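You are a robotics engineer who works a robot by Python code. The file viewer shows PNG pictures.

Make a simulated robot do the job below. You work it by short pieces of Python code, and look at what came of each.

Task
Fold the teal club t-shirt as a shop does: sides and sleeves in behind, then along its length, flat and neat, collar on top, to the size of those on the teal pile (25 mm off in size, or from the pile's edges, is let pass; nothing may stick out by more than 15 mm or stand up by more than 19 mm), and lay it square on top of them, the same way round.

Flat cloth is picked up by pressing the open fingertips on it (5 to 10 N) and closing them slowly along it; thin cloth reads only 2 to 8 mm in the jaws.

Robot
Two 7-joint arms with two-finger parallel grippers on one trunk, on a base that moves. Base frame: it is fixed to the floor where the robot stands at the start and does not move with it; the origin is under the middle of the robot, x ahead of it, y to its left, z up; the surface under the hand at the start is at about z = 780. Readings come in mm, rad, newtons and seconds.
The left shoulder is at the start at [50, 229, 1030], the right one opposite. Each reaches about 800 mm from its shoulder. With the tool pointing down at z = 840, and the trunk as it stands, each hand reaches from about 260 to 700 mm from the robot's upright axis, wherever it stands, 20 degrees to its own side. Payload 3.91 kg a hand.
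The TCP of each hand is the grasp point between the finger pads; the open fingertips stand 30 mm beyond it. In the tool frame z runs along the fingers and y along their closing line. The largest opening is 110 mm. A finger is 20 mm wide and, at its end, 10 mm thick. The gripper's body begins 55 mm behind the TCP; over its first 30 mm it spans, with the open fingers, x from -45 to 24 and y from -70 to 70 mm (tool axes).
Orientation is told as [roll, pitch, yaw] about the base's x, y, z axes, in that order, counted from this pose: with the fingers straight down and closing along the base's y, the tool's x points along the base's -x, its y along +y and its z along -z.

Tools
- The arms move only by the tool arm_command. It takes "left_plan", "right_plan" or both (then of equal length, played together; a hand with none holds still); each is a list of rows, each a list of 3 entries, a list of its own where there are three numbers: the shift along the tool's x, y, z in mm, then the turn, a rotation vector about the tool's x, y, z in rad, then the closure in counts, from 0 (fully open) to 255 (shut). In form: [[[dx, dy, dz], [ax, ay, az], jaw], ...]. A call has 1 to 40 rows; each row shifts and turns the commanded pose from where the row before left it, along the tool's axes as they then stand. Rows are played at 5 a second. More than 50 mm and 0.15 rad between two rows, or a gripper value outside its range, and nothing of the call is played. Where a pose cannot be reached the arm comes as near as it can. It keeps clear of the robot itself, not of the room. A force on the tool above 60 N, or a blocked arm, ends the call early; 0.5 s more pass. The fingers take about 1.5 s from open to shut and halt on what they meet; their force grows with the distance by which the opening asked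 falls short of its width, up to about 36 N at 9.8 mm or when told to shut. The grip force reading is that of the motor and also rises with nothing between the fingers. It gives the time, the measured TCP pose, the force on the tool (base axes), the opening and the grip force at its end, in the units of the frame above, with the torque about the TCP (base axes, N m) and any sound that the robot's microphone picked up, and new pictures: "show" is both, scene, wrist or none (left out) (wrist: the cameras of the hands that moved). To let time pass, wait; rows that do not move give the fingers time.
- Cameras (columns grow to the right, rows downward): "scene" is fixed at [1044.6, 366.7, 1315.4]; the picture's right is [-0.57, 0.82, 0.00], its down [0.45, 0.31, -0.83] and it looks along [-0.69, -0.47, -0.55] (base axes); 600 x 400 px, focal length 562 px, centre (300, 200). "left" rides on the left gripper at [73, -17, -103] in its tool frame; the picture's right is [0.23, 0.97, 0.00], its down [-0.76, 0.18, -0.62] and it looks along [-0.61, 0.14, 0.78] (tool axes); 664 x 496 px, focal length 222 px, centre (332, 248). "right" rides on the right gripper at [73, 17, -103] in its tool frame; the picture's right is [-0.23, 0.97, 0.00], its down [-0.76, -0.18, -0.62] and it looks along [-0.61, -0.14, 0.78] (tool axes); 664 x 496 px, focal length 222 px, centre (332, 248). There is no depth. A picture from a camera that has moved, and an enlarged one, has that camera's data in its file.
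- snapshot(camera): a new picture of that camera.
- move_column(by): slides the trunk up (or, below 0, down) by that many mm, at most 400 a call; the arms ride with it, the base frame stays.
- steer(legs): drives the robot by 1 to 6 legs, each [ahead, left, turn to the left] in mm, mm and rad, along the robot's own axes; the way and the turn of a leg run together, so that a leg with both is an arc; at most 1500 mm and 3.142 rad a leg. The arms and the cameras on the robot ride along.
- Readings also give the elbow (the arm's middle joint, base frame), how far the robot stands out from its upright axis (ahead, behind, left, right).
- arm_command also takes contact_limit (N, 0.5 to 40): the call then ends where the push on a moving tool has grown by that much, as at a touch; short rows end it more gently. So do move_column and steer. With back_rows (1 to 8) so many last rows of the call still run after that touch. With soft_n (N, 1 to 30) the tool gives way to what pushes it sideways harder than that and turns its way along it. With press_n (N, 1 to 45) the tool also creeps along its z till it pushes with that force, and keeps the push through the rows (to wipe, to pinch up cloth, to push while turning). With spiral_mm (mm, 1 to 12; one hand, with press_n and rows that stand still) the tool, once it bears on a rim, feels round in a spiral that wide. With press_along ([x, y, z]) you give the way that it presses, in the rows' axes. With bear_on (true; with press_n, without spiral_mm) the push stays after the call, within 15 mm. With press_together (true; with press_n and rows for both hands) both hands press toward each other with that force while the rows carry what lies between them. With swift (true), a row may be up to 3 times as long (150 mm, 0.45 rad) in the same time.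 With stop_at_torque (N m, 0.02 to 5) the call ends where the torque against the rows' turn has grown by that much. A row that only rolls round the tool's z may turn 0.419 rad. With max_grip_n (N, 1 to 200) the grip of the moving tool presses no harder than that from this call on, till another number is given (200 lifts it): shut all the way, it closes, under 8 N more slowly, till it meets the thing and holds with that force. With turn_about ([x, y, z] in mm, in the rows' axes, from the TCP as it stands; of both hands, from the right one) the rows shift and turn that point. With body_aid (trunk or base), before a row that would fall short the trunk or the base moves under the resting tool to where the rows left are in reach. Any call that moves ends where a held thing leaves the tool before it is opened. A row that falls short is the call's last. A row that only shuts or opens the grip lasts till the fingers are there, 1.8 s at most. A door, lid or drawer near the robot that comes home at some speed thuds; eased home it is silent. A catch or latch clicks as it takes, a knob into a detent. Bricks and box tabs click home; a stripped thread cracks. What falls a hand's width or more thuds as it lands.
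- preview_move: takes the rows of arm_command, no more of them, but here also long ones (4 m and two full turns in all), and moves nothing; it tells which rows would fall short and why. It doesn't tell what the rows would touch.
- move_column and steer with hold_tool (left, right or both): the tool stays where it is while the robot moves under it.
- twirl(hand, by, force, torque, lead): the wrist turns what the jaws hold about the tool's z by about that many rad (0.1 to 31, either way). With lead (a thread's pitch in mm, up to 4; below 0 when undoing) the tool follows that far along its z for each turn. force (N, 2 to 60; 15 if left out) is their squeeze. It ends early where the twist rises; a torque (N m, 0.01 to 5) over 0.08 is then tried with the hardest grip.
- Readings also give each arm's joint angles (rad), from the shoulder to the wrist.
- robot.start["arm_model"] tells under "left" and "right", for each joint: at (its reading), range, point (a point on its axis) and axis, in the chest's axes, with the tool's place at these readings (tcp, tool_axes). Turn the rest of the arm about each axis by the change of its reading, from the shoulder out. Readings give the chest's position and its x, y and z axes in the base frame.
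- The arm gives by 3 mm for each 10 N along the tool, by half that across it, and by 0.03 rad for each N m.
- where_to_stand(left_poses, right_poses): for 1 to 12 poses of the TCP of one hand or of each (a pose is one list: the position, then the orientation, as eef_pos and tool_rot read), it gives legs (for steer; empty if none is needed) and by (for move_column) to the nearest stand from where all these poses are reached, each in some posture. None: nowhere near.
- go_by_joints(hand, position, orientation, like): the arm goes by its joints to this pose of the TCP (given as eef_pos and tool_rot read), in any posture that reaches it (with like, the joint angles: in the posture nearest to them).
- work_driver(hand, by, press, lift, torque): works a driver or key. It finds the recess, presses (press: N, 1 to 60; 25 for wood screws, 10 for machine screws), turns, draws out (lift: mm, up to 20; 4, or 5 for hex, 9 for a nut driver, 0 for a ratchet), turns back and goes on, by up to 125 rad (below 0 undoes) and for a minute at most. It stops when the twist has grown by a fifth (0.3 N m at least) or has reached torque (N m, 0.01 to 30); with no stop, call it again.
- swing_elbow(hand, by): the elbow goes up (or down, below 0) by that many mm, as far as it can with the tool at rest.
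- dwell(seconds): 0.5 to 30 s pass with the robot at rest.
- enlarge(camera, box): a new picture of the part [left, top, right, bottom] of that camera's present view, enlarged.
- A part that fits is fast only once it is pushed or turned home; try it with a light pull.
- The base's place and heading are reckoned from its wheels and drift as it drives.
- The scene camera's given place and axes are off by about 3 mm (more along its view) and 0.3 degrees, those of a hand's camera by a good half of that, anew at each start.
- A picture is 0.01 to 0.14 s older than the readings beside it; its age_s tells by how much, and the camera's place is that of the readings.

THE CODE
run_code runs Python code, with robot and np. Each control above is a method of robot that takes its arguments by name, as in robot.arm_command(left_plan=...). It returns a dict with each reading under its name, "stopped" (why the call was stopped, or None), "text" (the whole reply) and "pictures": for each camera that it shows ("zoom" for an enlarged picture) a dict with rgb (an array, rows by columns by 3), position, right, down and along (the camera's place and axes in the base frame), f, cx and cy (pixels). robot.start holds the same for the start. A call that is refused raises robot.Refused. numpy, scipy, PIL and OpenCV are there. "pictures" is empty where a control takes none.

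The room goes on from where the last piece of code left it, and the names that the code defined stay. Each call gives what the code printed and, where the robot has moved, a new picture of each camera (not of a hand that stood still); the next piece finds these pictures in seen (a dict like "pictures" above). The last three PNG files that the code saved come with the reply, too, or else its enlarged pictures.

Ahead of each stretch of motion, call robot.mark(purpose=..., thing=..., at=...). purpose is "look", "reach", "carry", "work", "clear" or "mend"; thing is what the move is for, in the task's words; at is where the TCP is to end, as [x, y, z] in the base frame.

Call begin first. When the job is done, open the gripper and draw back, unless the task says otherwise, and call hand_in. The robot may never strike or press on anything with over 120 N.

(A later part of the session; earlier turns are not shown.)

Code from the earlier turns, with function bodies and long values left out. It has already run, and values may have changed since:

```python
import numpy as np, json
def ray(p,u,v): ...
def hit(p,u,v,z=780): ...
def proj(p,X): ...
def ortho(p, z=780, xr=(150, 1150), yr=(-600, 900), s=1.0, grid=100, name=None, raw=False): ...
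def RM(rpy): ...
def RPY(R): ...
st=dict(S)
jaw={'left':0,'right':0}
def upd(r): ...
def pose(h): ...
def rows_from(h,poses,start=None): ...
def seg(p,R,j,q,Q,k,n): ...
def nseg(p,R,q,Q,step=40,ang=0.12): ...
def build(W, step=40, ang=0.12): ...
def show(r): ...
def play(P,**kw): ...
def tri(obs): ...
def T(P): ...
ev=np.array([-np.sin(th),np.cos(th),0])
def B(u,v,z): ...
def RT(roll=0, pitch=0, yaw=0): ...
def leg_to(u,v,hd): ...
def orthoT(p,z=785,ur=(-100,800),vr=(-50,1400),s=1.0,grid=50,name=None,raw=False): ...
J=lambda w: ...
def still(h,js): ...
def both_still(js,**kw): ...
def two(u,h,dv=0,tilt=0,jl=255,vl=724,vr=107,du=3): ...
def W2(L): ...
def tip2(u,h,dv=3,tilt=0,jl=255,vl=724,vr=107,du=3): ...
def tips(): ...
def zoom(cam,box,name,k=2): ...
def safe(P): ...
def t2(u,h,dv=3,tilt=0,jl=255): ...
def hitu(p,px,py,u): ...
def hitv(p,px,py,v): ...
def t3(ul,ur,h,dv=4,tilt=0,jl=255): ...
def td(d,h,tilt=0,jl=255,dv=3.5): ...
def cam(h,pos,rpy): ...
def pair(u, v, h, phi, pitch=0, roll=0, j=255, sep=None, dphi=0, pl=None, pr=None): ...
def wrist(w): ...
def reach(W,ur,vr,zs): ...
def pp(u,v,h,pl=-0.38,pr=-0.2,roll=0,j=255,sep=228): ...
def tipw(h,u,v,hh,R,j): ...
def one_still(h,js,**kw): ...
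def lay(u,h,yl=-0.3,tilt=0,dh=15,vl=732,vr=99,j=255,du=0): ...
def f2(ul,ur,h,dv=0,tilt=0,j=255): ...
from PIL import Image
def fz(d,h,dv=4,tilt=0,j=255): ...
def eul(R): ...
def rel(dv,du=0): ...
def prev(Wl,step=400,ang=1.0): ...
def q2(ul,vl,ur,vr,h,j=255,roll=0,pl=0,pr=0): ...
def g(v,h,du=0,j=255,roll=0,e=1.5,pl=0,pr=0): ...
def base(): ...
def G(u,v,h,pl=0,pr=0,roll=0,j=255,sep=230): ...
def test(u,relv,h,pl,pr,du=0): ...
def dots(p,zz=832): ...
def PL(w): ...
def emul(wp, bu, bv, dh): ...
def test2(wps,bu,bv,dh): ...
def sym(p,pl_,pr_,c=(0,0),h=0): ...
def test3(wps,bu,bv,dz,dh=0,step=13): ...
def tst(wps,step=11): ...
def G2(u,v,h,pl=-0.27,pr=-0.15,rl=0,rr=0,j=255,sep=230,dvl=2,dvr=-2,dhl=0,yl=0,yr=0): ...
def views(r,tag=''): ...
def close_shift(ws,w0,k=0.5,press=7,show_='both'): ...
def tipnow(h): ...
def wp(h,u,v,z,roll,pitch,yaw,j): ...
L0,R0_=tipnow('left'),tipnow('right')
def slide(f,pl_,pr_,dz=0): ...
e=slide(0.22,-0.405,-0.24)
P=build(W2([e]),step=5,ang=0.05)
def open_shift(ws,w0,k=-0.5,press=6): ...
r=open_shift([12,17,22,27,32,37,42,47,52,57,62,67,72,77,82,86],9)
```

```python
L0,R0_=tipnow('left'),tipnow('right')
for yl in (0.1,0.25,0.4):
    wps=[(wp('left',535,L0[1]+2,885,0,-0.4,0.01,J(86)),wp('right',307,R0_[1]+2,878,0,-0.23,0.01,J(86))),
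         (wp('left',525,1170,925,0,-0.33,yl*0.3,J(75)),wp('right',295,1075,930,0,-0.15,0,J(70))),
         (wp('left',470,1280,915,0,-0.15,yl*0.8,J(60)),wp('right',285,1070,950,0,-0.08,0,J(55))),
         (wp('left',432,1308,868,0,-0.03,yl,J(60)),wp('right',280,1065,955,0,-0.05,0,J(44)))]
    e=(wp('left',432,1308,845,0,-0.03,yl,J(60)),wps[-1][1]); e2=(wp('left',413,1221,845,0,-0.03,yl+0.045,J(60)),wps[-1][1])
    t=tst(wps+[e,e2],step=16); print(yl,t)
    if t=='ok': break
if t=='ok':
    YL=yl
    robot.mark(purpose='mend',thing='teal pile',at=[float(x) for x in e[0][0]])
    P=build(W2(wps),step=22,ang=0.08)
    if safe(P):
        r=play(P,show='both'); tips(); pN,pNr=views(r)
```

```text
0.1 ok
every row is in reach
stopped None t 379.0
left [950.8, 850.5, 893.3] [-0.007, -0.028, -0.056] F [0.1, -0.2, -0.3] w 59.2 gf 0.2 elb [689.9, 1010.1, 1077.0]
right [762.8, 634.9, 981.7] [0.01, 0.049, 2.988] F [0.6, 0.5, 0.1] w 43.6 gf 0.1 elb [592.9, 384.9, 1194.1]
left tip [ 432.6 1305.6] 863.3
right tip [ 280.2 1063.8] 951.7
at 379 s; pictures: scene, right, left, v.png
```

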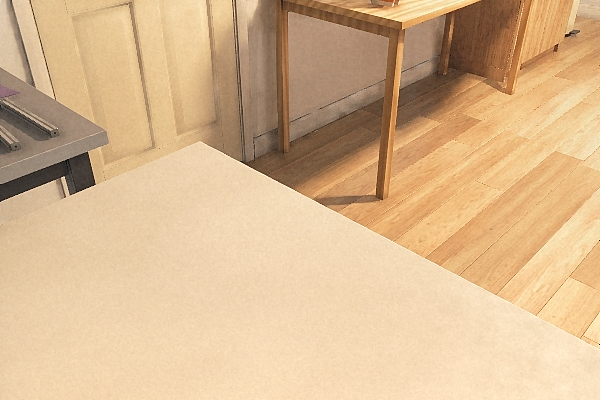

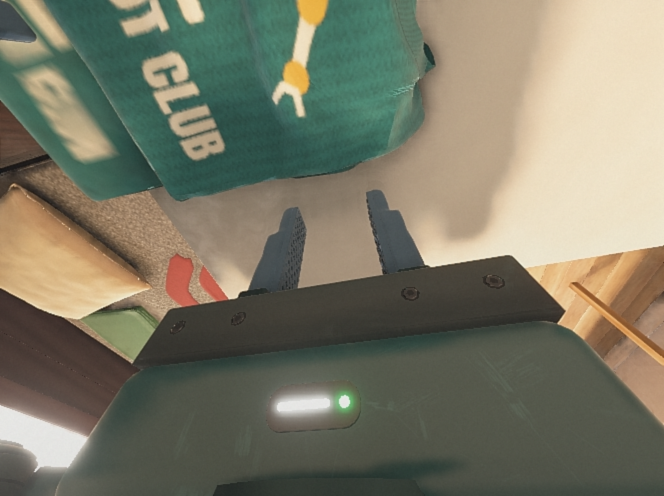

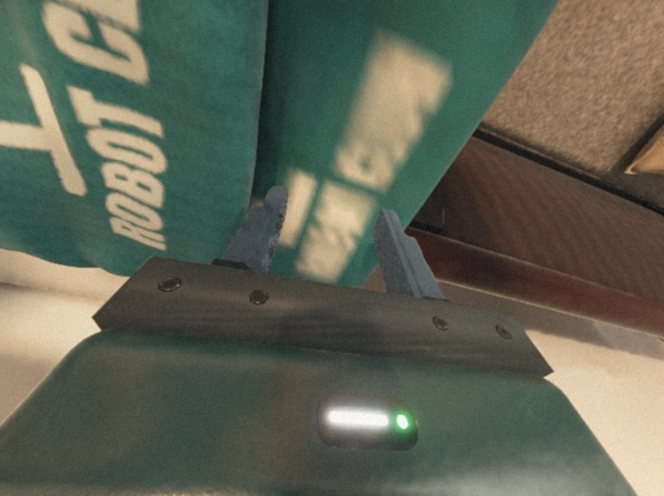

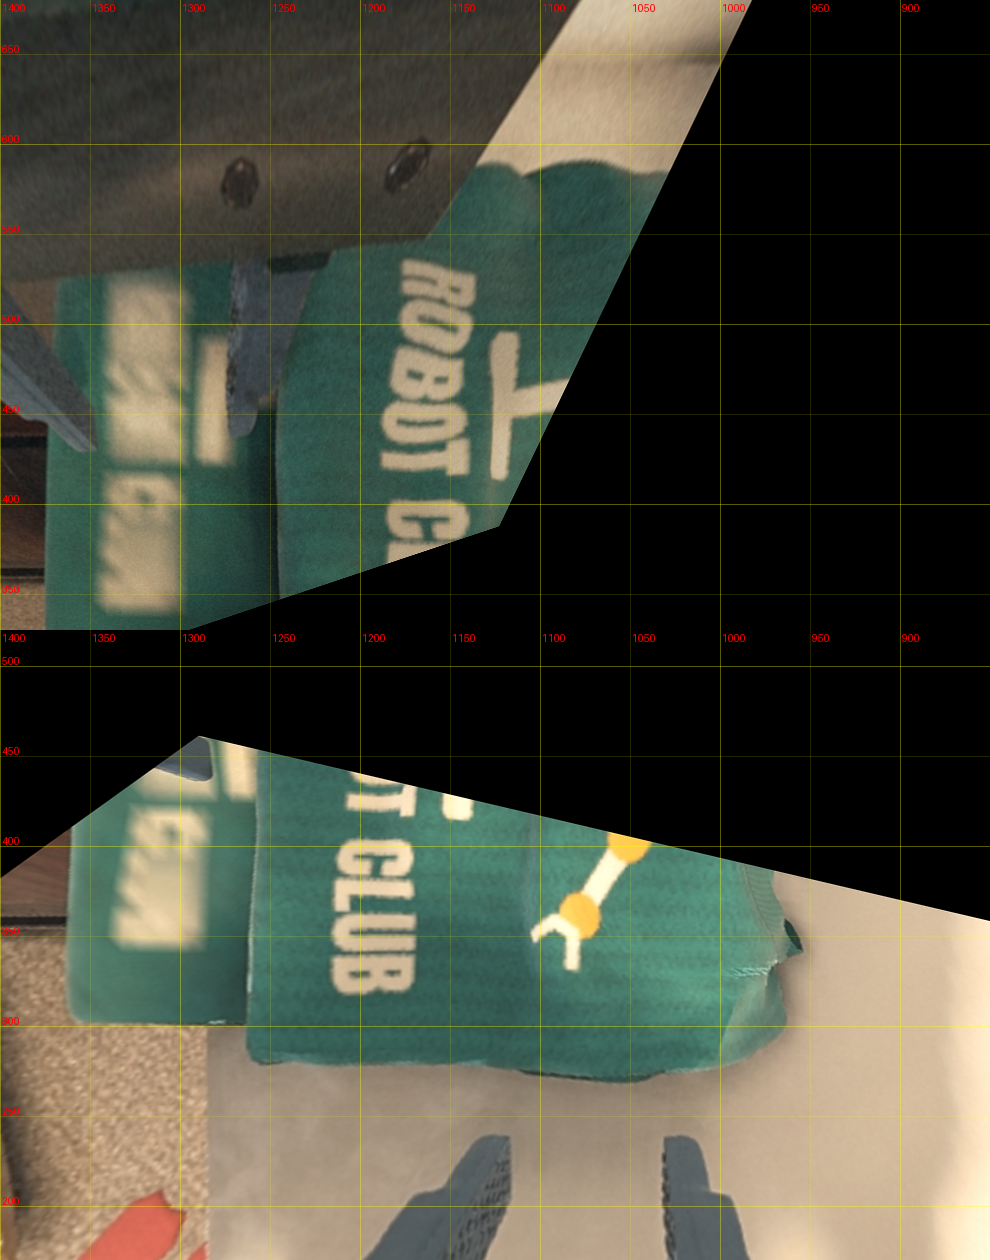

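```python
P=build({'left':[wp('left',432,1310,848,0,-0.03,YL,J(60))]},step=10)
play(P,show='none')
r=one_still('left',[J(60)]*5,press_n=8); tips()
if st['left_wrist_force'][2]<4: r=one_still('left',[J(60)]*4,press_n=8); tips()
L0=tipnow('left')
def sl(f): return wp('left',L0[0]-19*f,L0[1]-87*f,L0[2],0,-0.03,YL+0.045*f,J(60))
if st['left_wrist_force'][2]>=4:
    r=play(build({'left':[sl(0.21)]},step=6),press_n=8,show='both'); tips()
    r['pictures']['right']=robot.snapshot(camera='right')['pictures']['right']; views(r)
```

```text
stopped None t 379.7
left [950.6, 854.3, 877.4] [-0.007, -0.026, -0.058] F [-0.1, -0.2, -0.4] w 59.2 gf 0.0 elb [688.8, 1013.0, 1069.0]
right [763.0, 634.9, 981.6] [0.01, 0.049, 2.988] F [0.5, 0.4, 0.1] w 43.6 gf 0.1 elb [592.9, 384.9, 1194.1]
stopped None t 381.1
left [951.1, 854.4, 865.0] [0.0, -0.026, -0.056] F [0.3, 0.0, 2.2] w 59.2 gf 0.1 elb [690.1, 1012.0, 1064.1]
right [762.7, 634.8, 981.5] [0.01, 0.049, 2.99] F [0.4, 0.4, -0.1] w 43.6 gf 0.0 elb [592.9, 384.9, 1194.1]
left tip [ 432.3 1309.7] 835.0
right tip [ 280.1 1063.6] 951.5
stopped None t 382.1
left [951.2, 854.5, 863.0] [0.005, -0.028, -0.058] F [-0.1, 0.0, 6.3] w 59.2 gf 0.1 elb [690.1, 1012.0, 1062.9]
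right [762.4, 634.7, 981.8] [0.009, 0.049, 2.988] F [0.6, 0.4, 0.0] w 43.6 gf 0.1 elb [592.9, 384.9, 1194.1]
left tip [ 432.4 1310. ] 833.0
right tip [ 279.9 1063.5] 951.8
stopped None t 383.3
left [945.8, 838.9, 862.2] [0.005, -0.028, -0.04] F [2.4, 4.2, 7.6] w 60.0 gf 2.6 elb [692.1, 1007.1, 1063.1]
right [762.5, 634.9, 981.7] [0.011, 0.049, 2.988] F [0.5, 0.3, 0.0] w 43.6 gf 0.1 elb [592.9, 384.9, 1194.1]
left tip [ 429.4 1293.8] 832.2
right tip [ 279.9 1063.7] 951.7
at 383 s; pictures: scene, left, v.png
```

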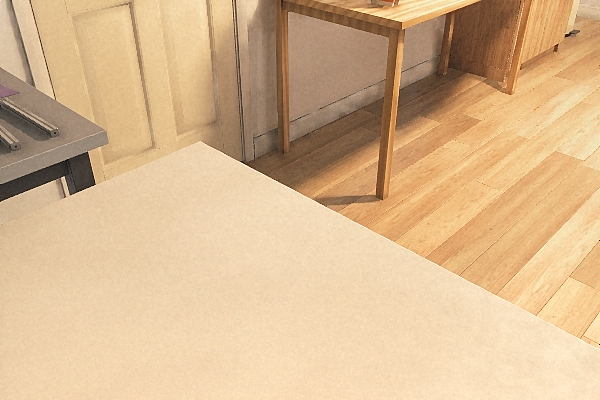

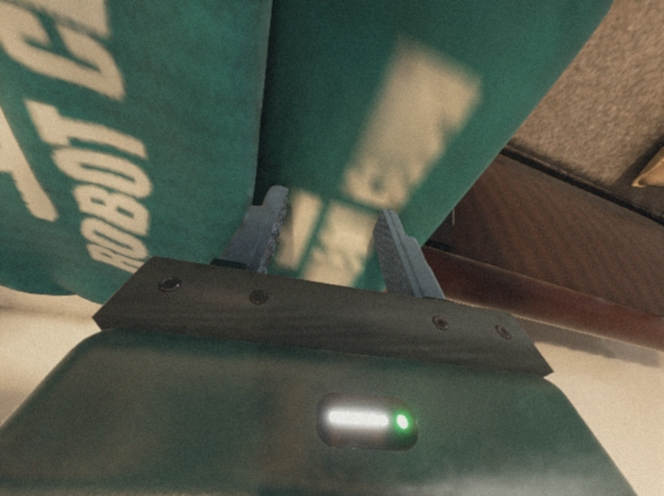

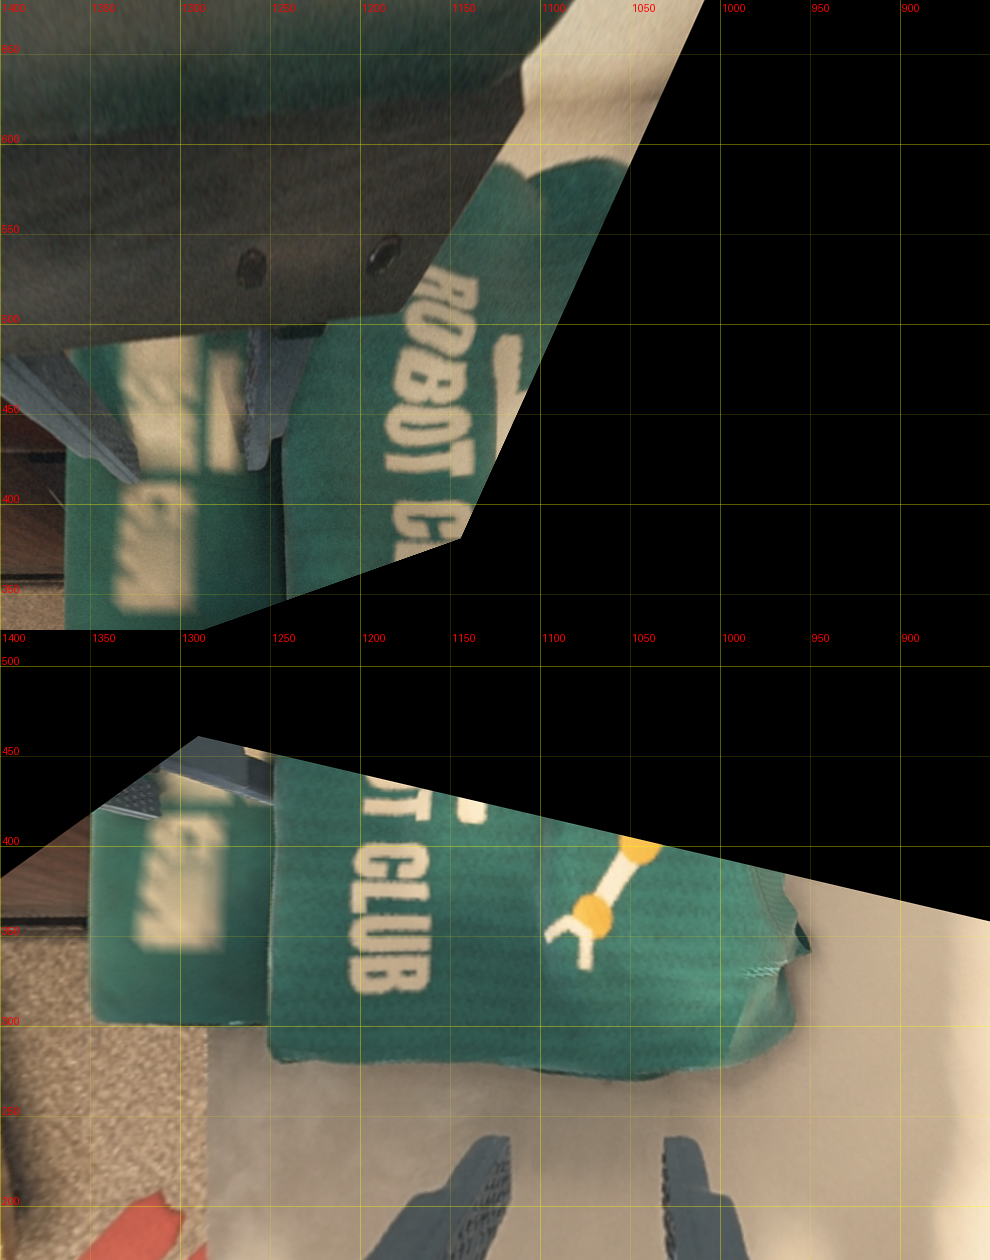

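```python
L1_=tipnow('left')
def sl(f): return wp('left',L0[0]-19*f,L0[1]-87*f,L1_[2],0,-0.03,YL+0.045*f,J(60))
r=play(build({'left':[sl(0.6)]},step=6),press_n=9,show='both'); tips()
r['pictures']['right']=robot.snapshot(camera='right')['pictures']['right']; views(r)
zoom('right',[300,0,540,200],'a.png',1.3)
```

```text
stopped None t 385.2
left [932.2, 805.6, 862.2] [0.002, -0.028, -0.028] F [1.3, 5.2, 8.9] w 60.0 gf 2.8 elb [695.9, 997.1, 1063.9]
right [762.3, 635.1, 981.9] [0.01, 0.049, 2.99] F [0.5, 0.2, 0.1] w 43.6 gf 0.2 elb [592.9, 384.9, 1194.1]
left tip [ 421.1 1258.7] 832.2
right tip [ 279.7 1063.9] 951.9
at 385 s; pictures: scene, left, v.png, a.png
```

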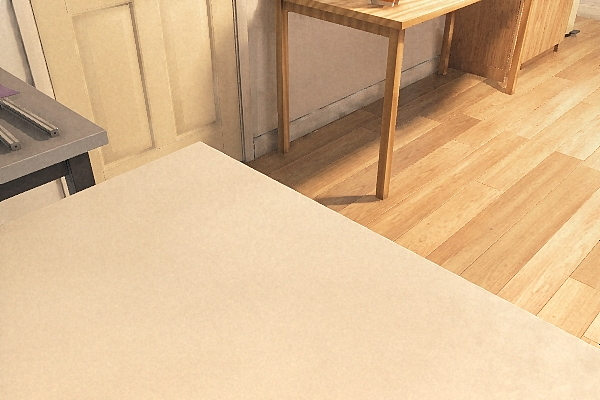

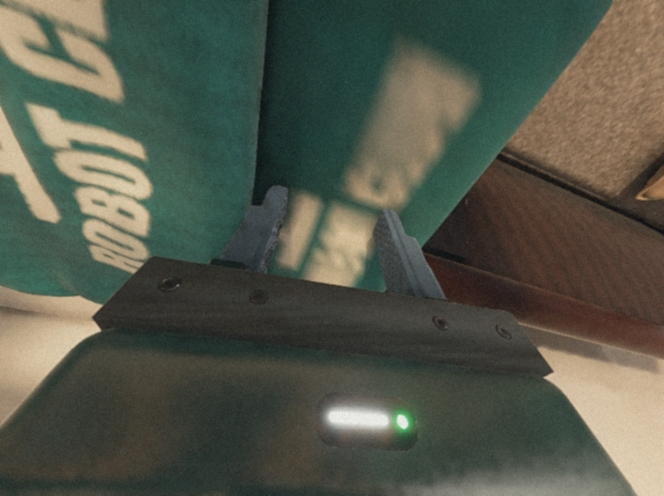

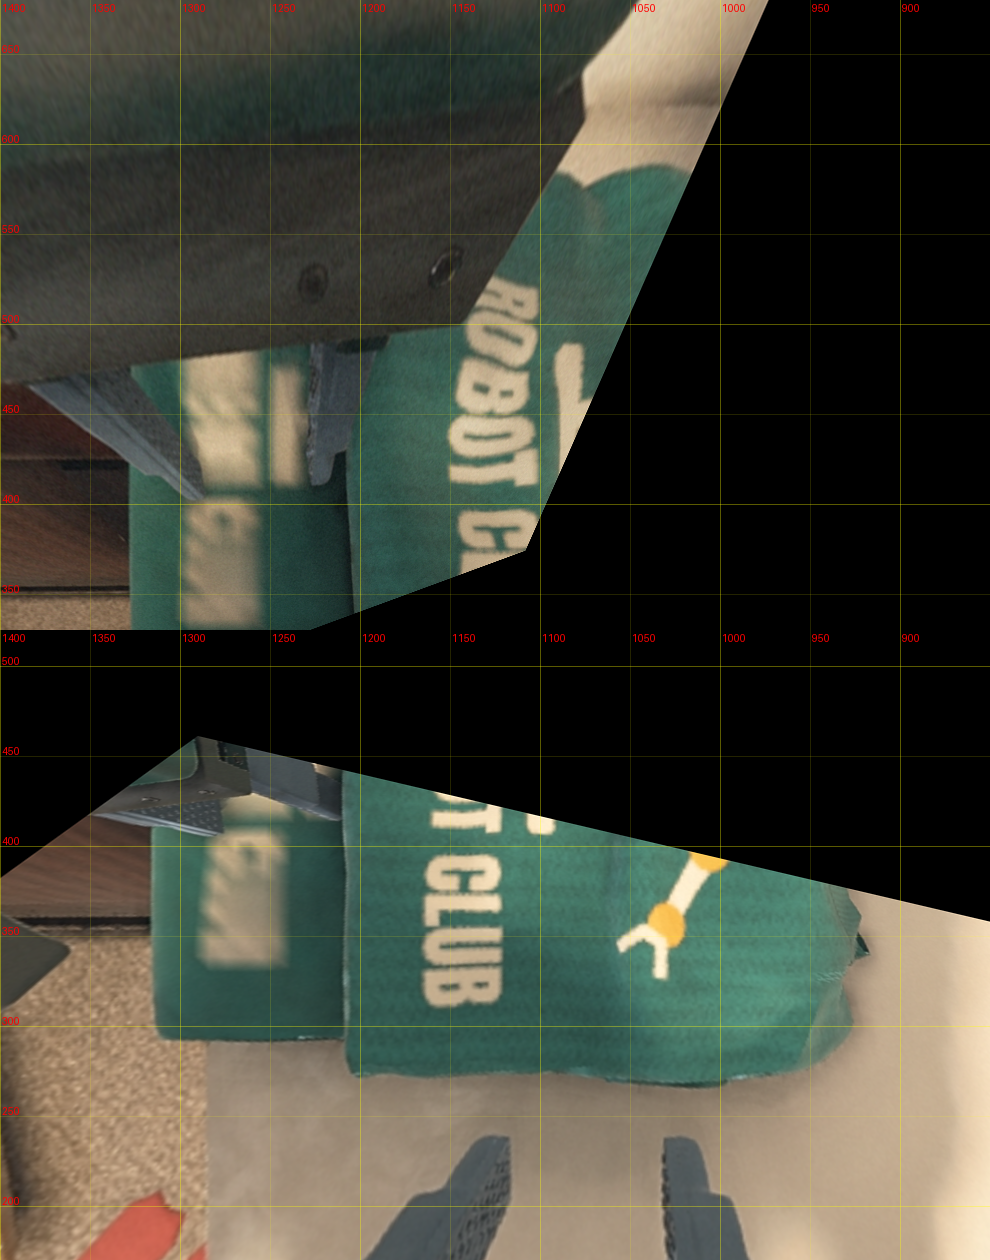

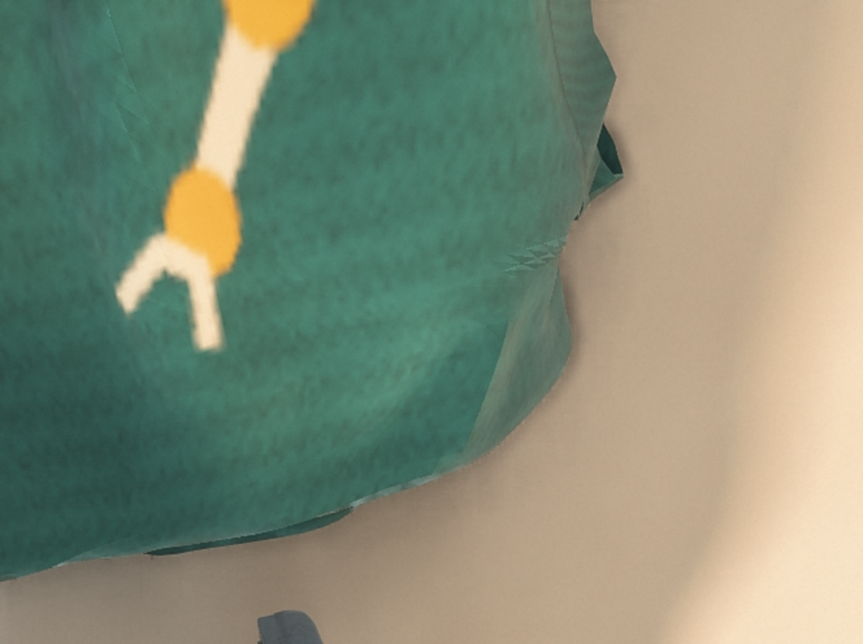

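```python
r=play(build({'left':[wp('left',L0[0]-25,L0[1]-89,L1_[2],0,-0.03,YL+0.05,J(60))]},step=6),press_n=9,show='both'); tips()
r['pictures']['right']=robot.snapshot(camera='right')['pictures']['right']; pO,pOr=views(r)
```

```text
stopped None t 387.1
left [912.9, 770.4, 862.7] [-0.012, -0.033, -0.004] F [2.9, 4.6, 9.3] w 60.0 gf 2.8 elb [698.1, 988.1, 1065.0]
right [762.5, 635.1, 981.8] [0.01, 0.049, 2.99] F [0.6, 0.2, 0.1] w 43.6 gf 0.1 elb [592.9, 384.9, 1194.1]
left tip [ 407.5 1220.6] 832.7
right tip [ 279.9 1063.9] 951.8
at 387 s; pictures: scene, left, v.png
```

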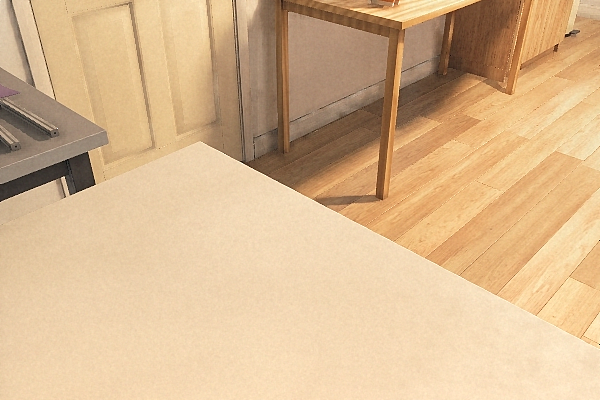

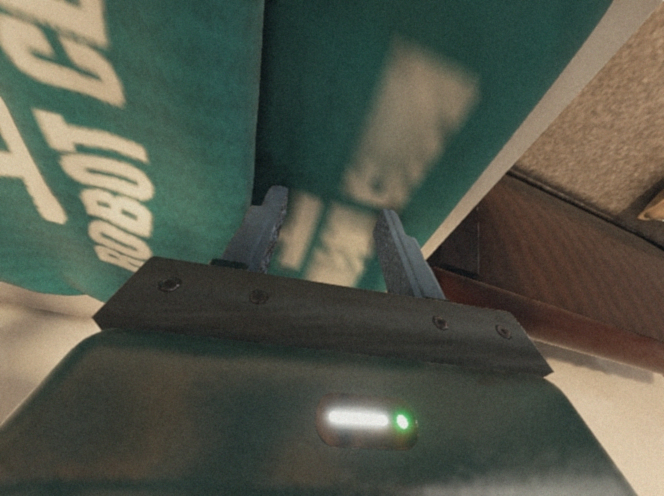

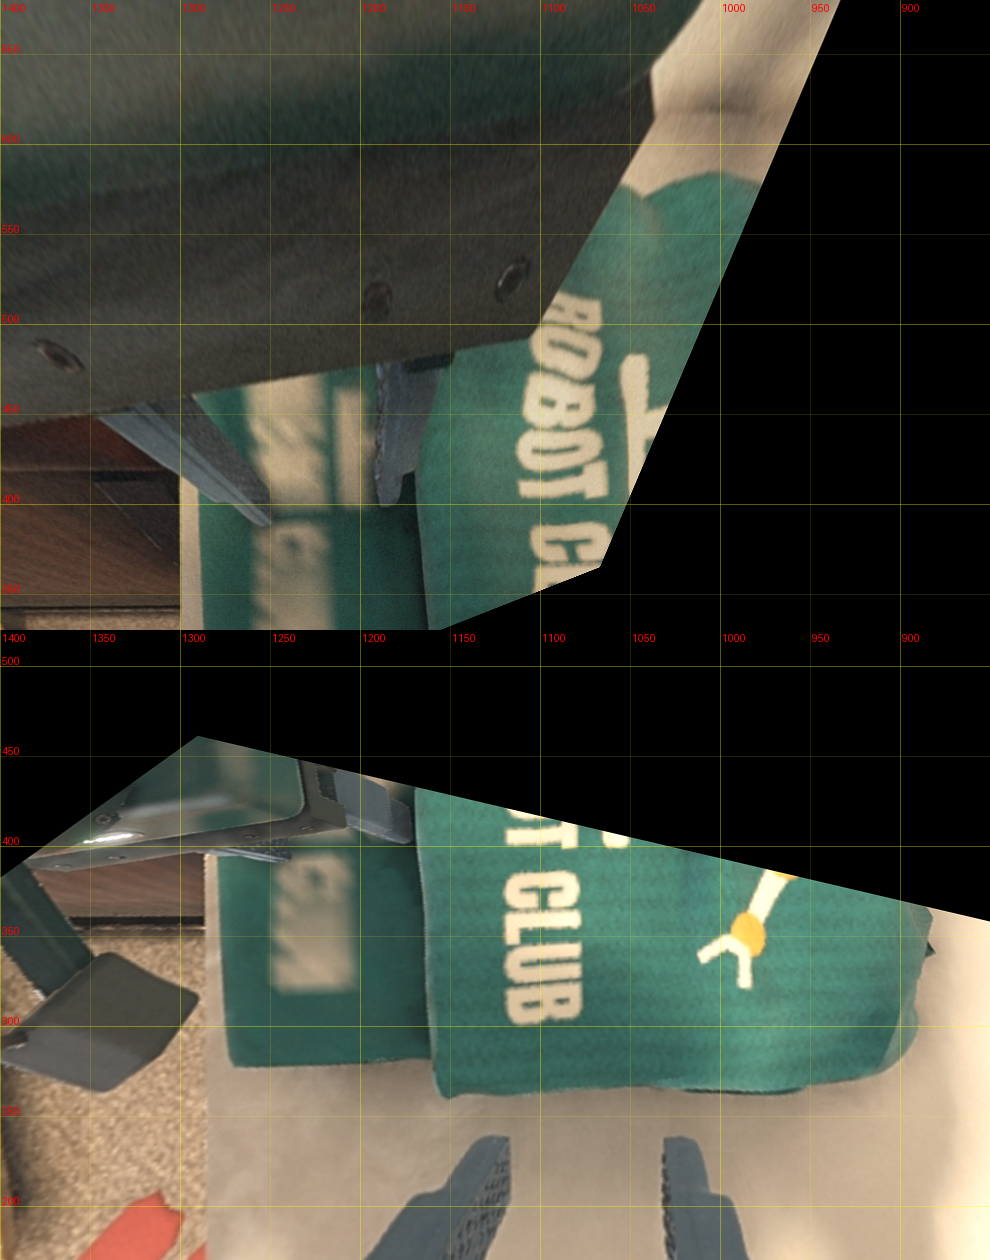

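```python
b=base()
def G3(u,v,H,pl,pr,rr=0,j=255,sep=228,rl=0,dvl=5,dvr=-5,yl=0,yr=0):
    # H: fingertips over the pile's top (left 838, right 833)
    return wp('left',u+sep/2,v+dvl,838+H,rl,pl,yl,j),wp('right',u-sep/2,v+dvr,833+H,rr,pr,yr,j)
def tstz(wps,dz,step=12):
    E=lambda w:(w[0]-[0,0,dz],w[1],w[2])
    pre=[(wp('left',470,1230,900,0,-0.15,0.05,J(50)),wp('right',280,1090,930,0,-0.05,0,J(50)))]
    return tst(pre+[(E(a),E(c)) for a,c in wps],step)
for dz in (60,110,150):
    for pl_,pr_ in[(-0.2,-0.06),(-0.25,-0.1),(-0.3,-0.15)]:
        t=tstz([G3(408,1148,60+dz*0,pl_-0.02,pr_),G3(408,1148,8,pl_,pr_)],dz)
        if t=='ok': break
    print('pinch',dz,pl_,t)
    for pl2,pr2 in[(-0.3,-0.15),(-0.35,-0.2),(-0.4,-0.24),(-0.45,-0.29),(-0.5,-0.34)]:
        t=tstz([G3(408,1148,60,pl_-0.02,pr_),G3(410,1065,175,pl2,pr2),G3(412,1085,235,pl2,pr2),G3(414,1150,200,pl2+0.06,pr2+0.04)],dz)
        if t=='ok': break
    print('  lift',pl2,t)
```

```text
pinch 60 -0.25 ok
  lift -0.45 ok
pinch 110 -0.25 ok
  lift -0.35 ok
pinch 150 -0.3 ok
  lift -0.35 ok
at 387 s; pictures: scene
```

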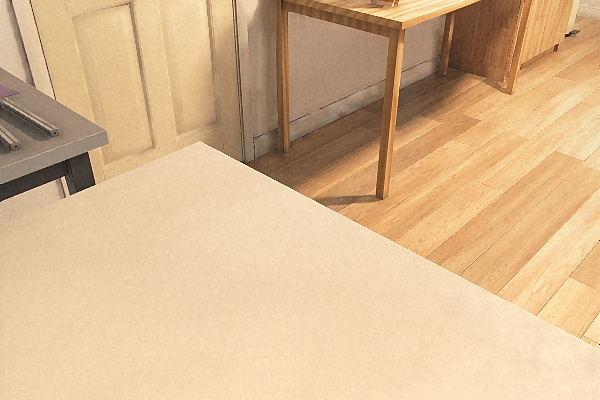

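```python
tgt=G3(408,1152,62,-0.27,-0.11,j=J(44))
robot.mark(purpose='reach',thing='teal club t-shirt',at=[float(x) for x in G3(408,1150,8,-0.25,-0.1)[0][0]])
r=upd(robot.move_column(by=110)); show(r); tips()
wps=[(wp('left',490,1195,930,0,-0.2,0.05,J(50)),wp('right',285,1100,975,0,-0.07,0,J(44))),tgt]
P=build(W2(wps),step=18,ang=0.07)
if safe(P):
    r=play(P,show='both'); tips(); pP,pPr=r['pictures']['left'],r['pictures']['right']
    a=orthoT(pP,z=858,ur=(380,620),vr=(850,1350),s=2.2); c=orthoT(pPr,z=850,ur=(200,440),vr=(850,1350),s=2.2)
    I=Image.new('RGB',(a.width,a.height+c.height)); I.paste(a,(0,0)); I.paste(c,(0,a.height)); I.save('v.png')
```

```text
stopped None t 389.4
left [912.0, 767.9, 966.7] [-0.028, -0.028, -0.002] F [-0.2, -0.2, -0.9] w 59.2 gf 0.1 elb [698.1, 989.1, 1172.0]
right [763.2, 635.1, 1091.3] [0.011, 0.047, 2.988] F [0.4, 0.1, 0.1] w 43.6 gf 0.0 elb [592.9, 385.9, 1305.0]
left tip [ 406.9 1217.5] 936.7
right tip [ 280.5 1064. ] 1061.3
every row is in reach
stopped None t 392.4
left [1009.0, 691.2, 930.5] [0.003, -0.271, -0.154] F [-0.4, -0.7, -0.8] w 44.2 gf 0.1 elb [708.0, 861.9, 1140.0]
right [787.1, 715.1, 924.7] [0.002, 0.112, 2.991] F [0.4, 0.1, 0.2] w 43.6 gf 0.0 elb [634.0, 469.0, 1217.0]
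left tip [ 521.6 1157.2] 901.6
right tip [ 293.9 1147. ] 894.9
at 392 s; pictures: scene, right, left, v.png
```

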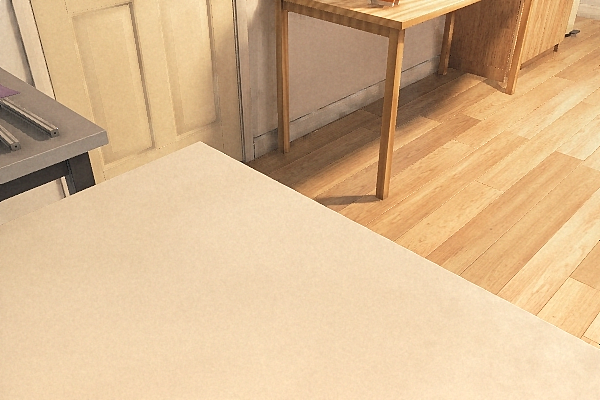

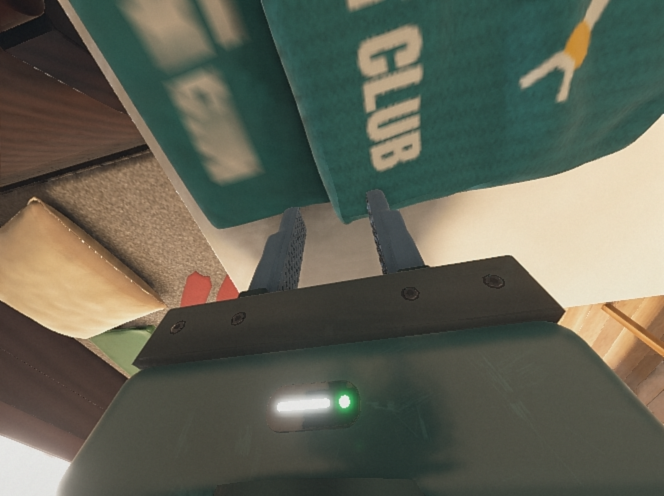

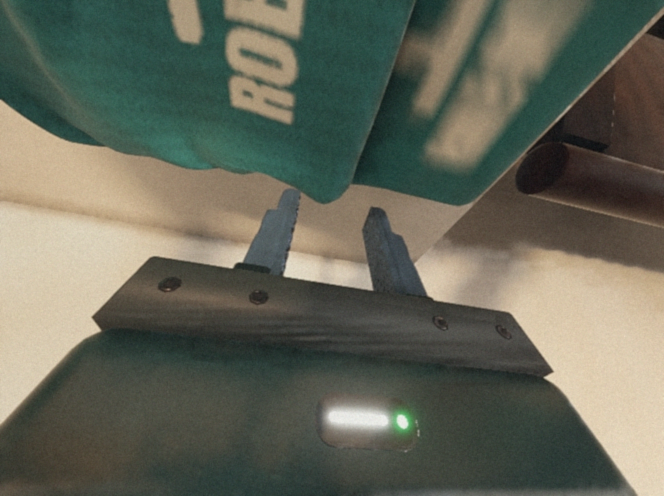

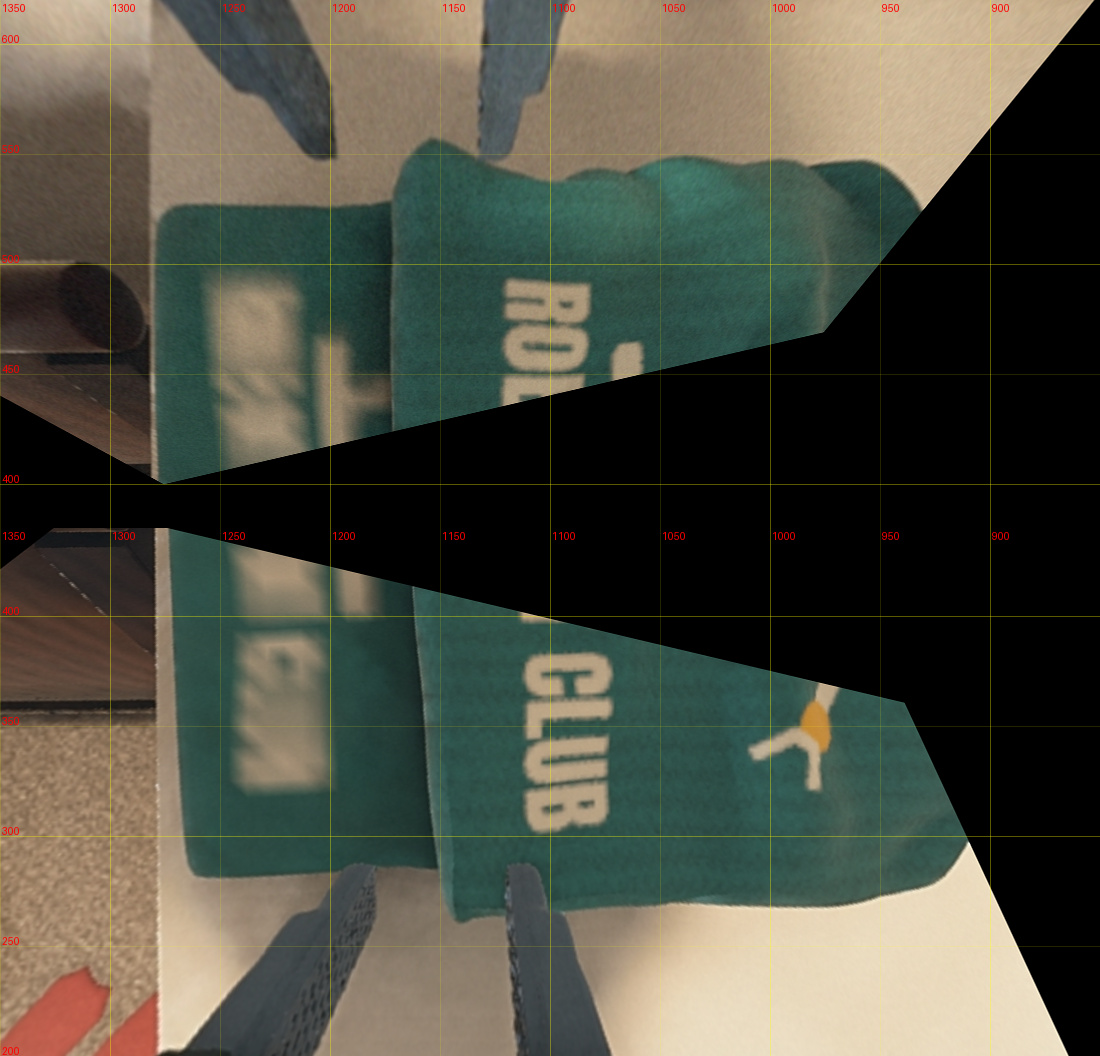

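```python
def FP(z_l,z_r,ro,j): return wp('left',516,1168,z_l,ro,-0.25,0,j),wp('right',293,1147,z_r,ro,-0.1,0,j)
wps=[FP(875,868,-0.12,J(44)),FP(853,846,-0.17,J(44))]
P=build(W2(wps),step=11,ang=0.06)
if safe(P):
    play(P,show='none'); tips()
    r=both_still([J(44)]*5,press_n=5,show='both'); tips()
    if min(st['left_wrist_force'][2],st['right_wrist_force'][2])<3:
        r=both_still([J(44)]*4,press_n=5,show='both'); tips()
    zoom('right',[220,90,460,270],'a.png',1.3); zoom('left',[220,90,460,270],'b.png',1.3)
```

```text
every row is in reach
stopped None t 394.2
left [1006.4, 707.6, 881.4] [-0.173, -0.246, -0.108] F [-0.3, -0.2, -0.9] w 44.2 gf 0.1 elb [707.9, 895.0, 1109.0]
right [787.4, 720.0, 876.7] [0.168, 0.098, 3.005] F [0.5, 0.3, 0.2] w 43.6 gf 0.0 elb [634.9, 511.1, 1175.0]
left tip [ 515.9 1168.1] 852.7
right tip [ 293.1 1146.9] 847.3
stopped None t 395.6
left [1008.2, 705.9, 873.1] [-0.171, -0.246, -0.108] F [-1.8, 1.0, 3.7] w 44.2 gf 0.1 elb [706.9, 885.9, 1104.1]
right [787.2, 719.2, 870.2] [0.168, 0.1, 3.006] F [0.9, 0.5, 1.2] w 43.6 gf 0.0 elb [635.0, 512.1, 1170.9]
left tip [ 517.9 1166.8] 844.4
right tip [ 293.1 1146.1] 840.8
stopped None t 396.9
left [1009.1, 705.5, 871.8] [-0.171, -0.246, -0.108] F [-2.8, 1.0, 3.5] w 44.2 gf 0.0 elb [706.1, 881.9, 1101.9]
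right [787.3, 718.2, 868.1] [0.168, 0.1, 3.006] F [0.6, 1.0, 2.0] w 43.6 gf 0.0 elb [636.1, 512.0, 1169.1]
left tip [ 518.9 1166.5] 843.1
right tip [ 293.3 1145.1] 838.7
at 397 s; pictures: scene, right, left, a.png, b.png
```

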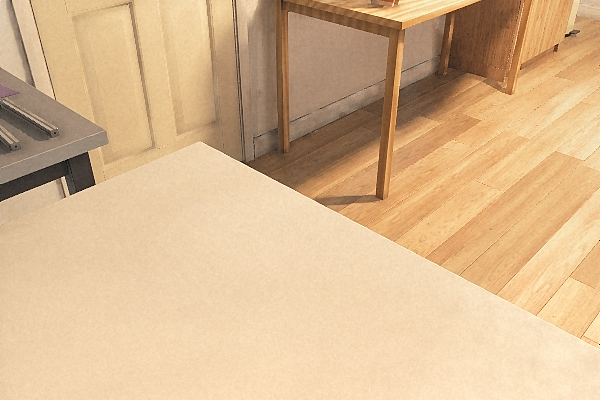

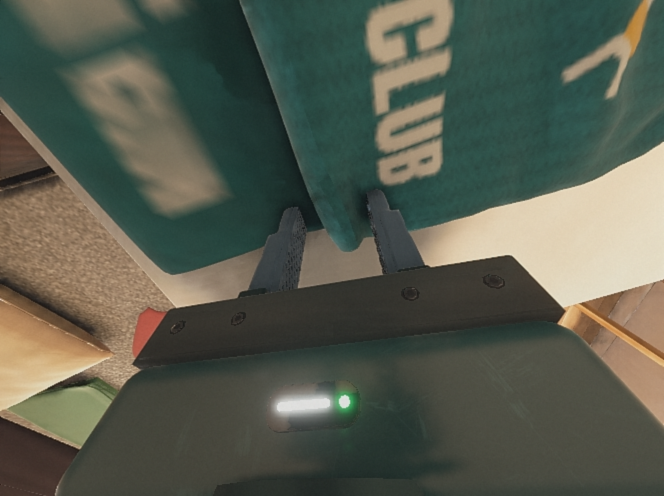

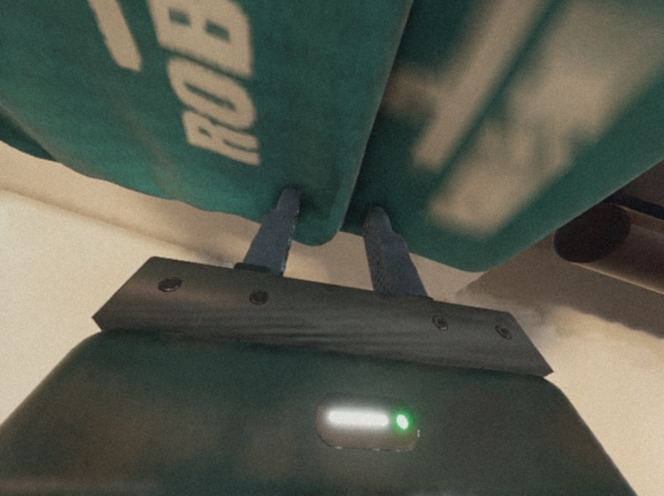

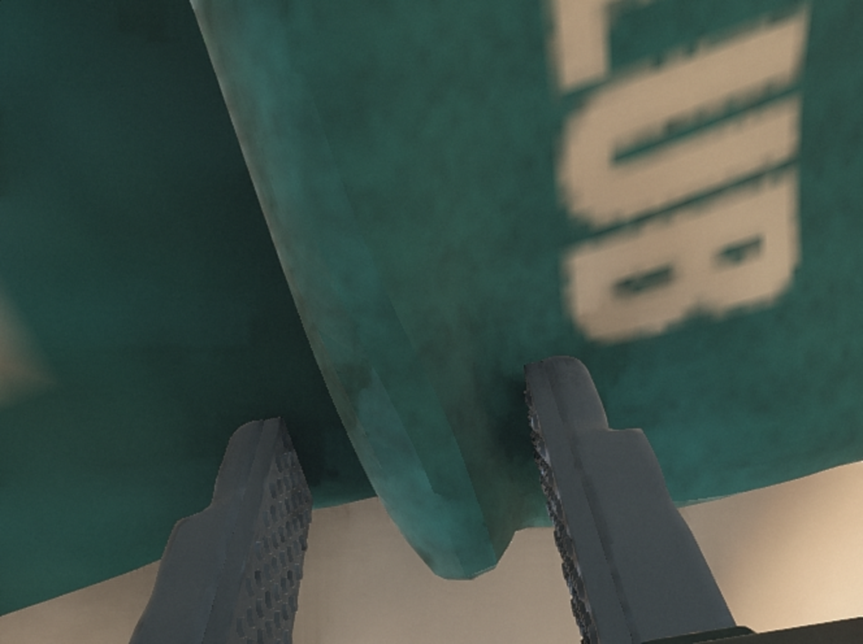

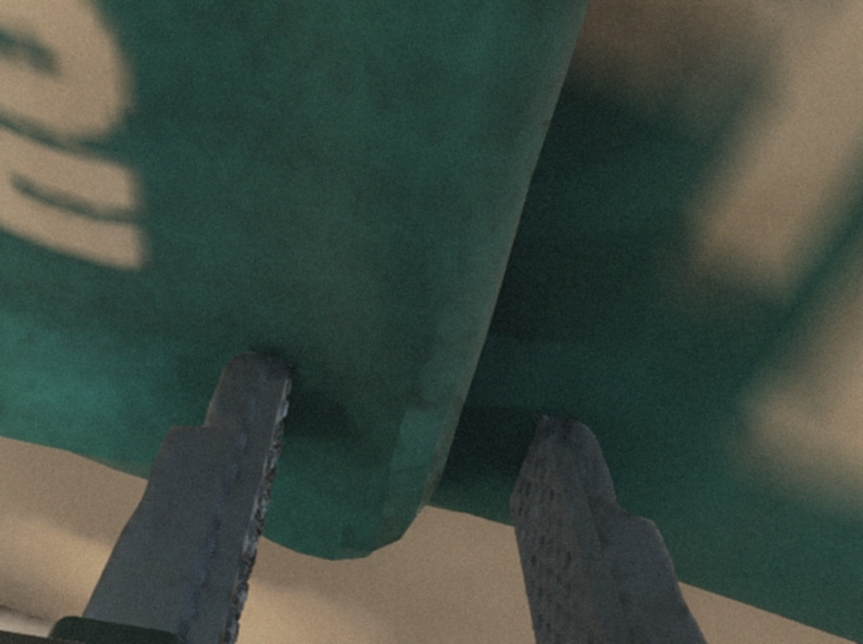

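```python
r=close_shift([39,34,29,24,19,14,0],44,k=-0.5,press=4)
zoom('right',[220,90,460,270],'a.png',1.3); zoom('left',[220,90,460,270],'b.png',1.3)
```

```text
stopped None t 403.3
left [1006.9, 691.8, 876.4] [-0.179, -0.246, -0.108] F [-1.2, 1.5, 3.8] w 8.0 gf 11.2 elb [706.0, 873.9, 1104.0]
right [785.6, 704.9, 874.1] [0.17, 0.101, 3.006] F [0.7, 1.1, 4.0] w 7.2 gf 30.1 elb [636.9, 496.9, 1177.9]
left tip [ 518.8 1152.4] 847.8
right tip [ 293.7 1131.7] 844.7
at 403 s; pictures: scene, right, left, a.png, b.png
```

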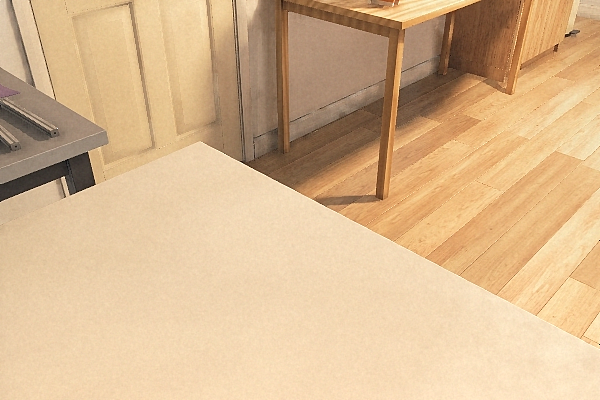

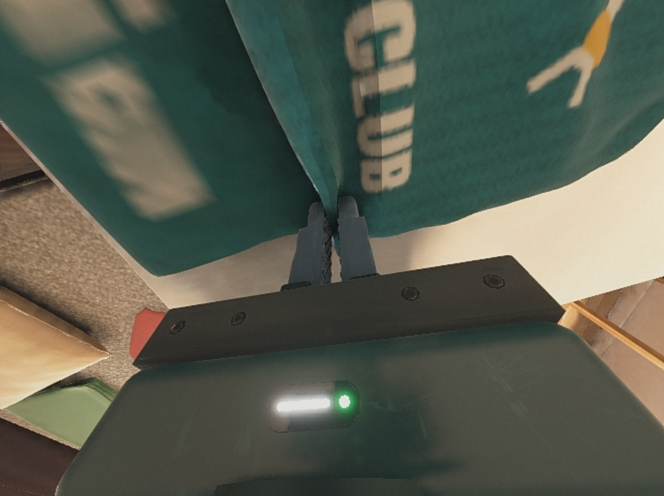

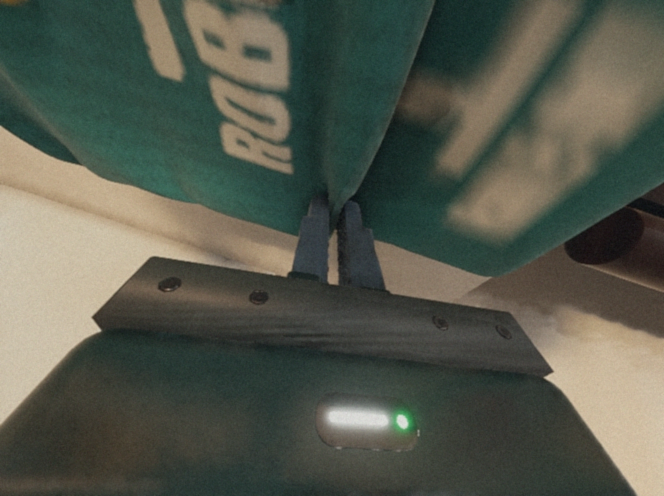

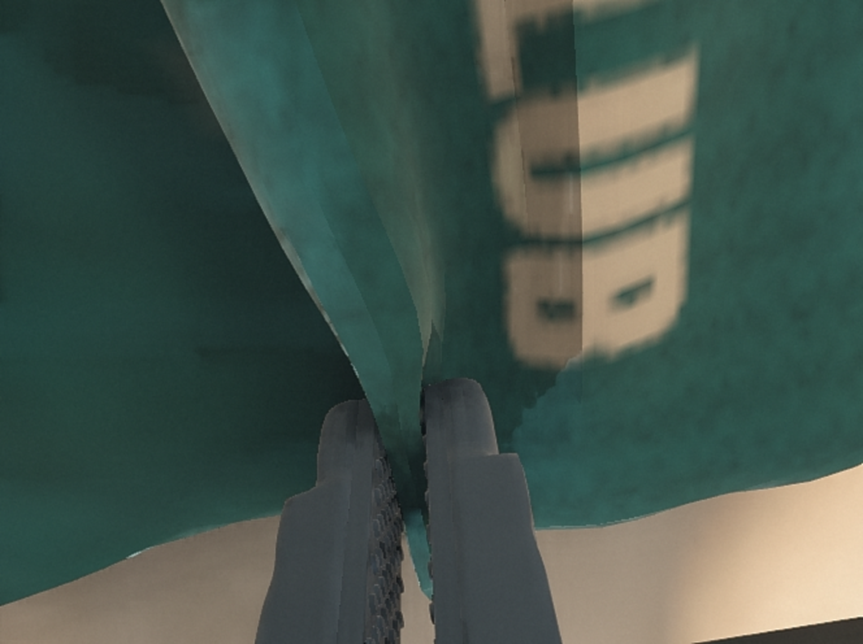

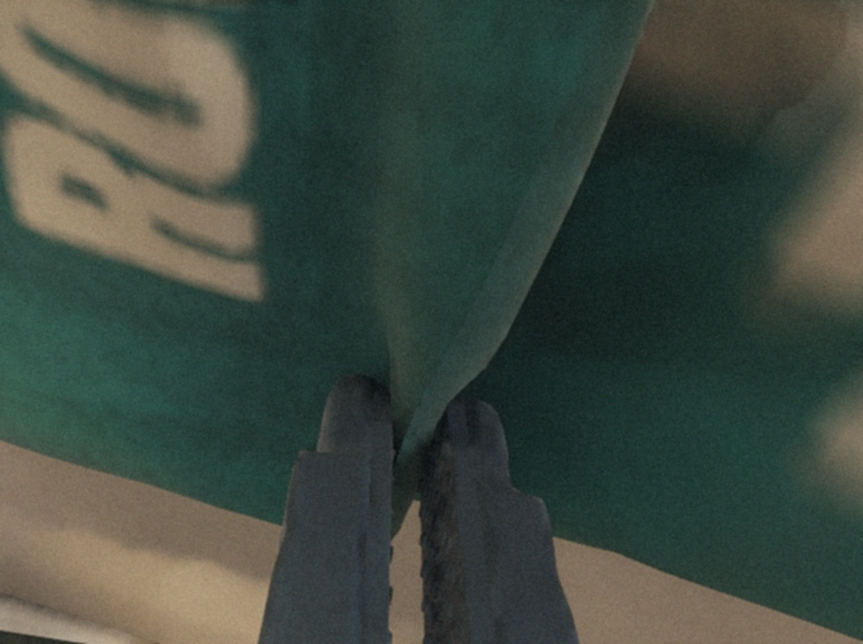

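```python
def G4(u,v,H,pl,pr,rr=0,rl=0,j=255,yl=0): return G3(u,v,H,pl,pr,rr=rr,rl=rl,j=j,sep=227,dvl=10,dvr=-10,yl=yl)
def arc(a,R_): return 940+R_*np.cos(np.radians(a)),5+R_*np.sin(np.radians(a))
wps=[G4(406,1139,30,-0.26,-0.11,-0.15,-0.15),G4(406,*arc(18,199),-0.28,-0.13,-0.1,-0.1),G4(406,*arc(32,199),-0.31,-0.16,-0.05,-0.05),G4(406,*arc(45,199),-0.34,-0.19),G4(407,*arc(55,200),-0.37,-0.22),G4(407,*arc(56,232),-0.37,-0.22)]
P=build(W2(wps),step=11,ang=0.06)
robot.mark(purpose='carry',thing='teal club t-shirt',at=[float(x) for x in wps[-1][0][0]])
def views2(r,zl=838,zr=832):
    pl_=r['pictures']['left']; pr_=r['pictures']['right']
    a=orthoT(pl_,z=zl,ur=(330,680),vr=(800,1350),s=1.8); c=orthoT(pr_,z=zr,ur=(170,520),vr=(800,1350),s=1.8)
    I=Image.new('RGB',(a.width,a.height+c.height)); I.paste(a,(0,0)); I.paste(c,(0,a.height)); I.save('v.png'); return pl_,pr_
if safe(P):
    r=play(P,show='both'); tips(); pQ,pQr=views2(r)
```

```text
every row is in reach
stopped None t 408.4
left [992.4, 614.4, 1060.4] [0.003, -0.372, -0.157] F [-1.4, -1.1, -1.5] w 7.4 gf 9.0 elb [692.8, 814.2, 1203.0]
right [770.4, 627.8, 1057.6] [-0.002, 0.214, 2.984] F [1.4, -0.2, -1.0] w 6.8 gf 28.1 elb [594.0, 371.0, 1296.1]
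left tip [ 519.7 1078.7] 1032.5
right tip [ 293.7 1058.2] 1028.3
at 408 s; pictures: scene, right, left, v.png
```

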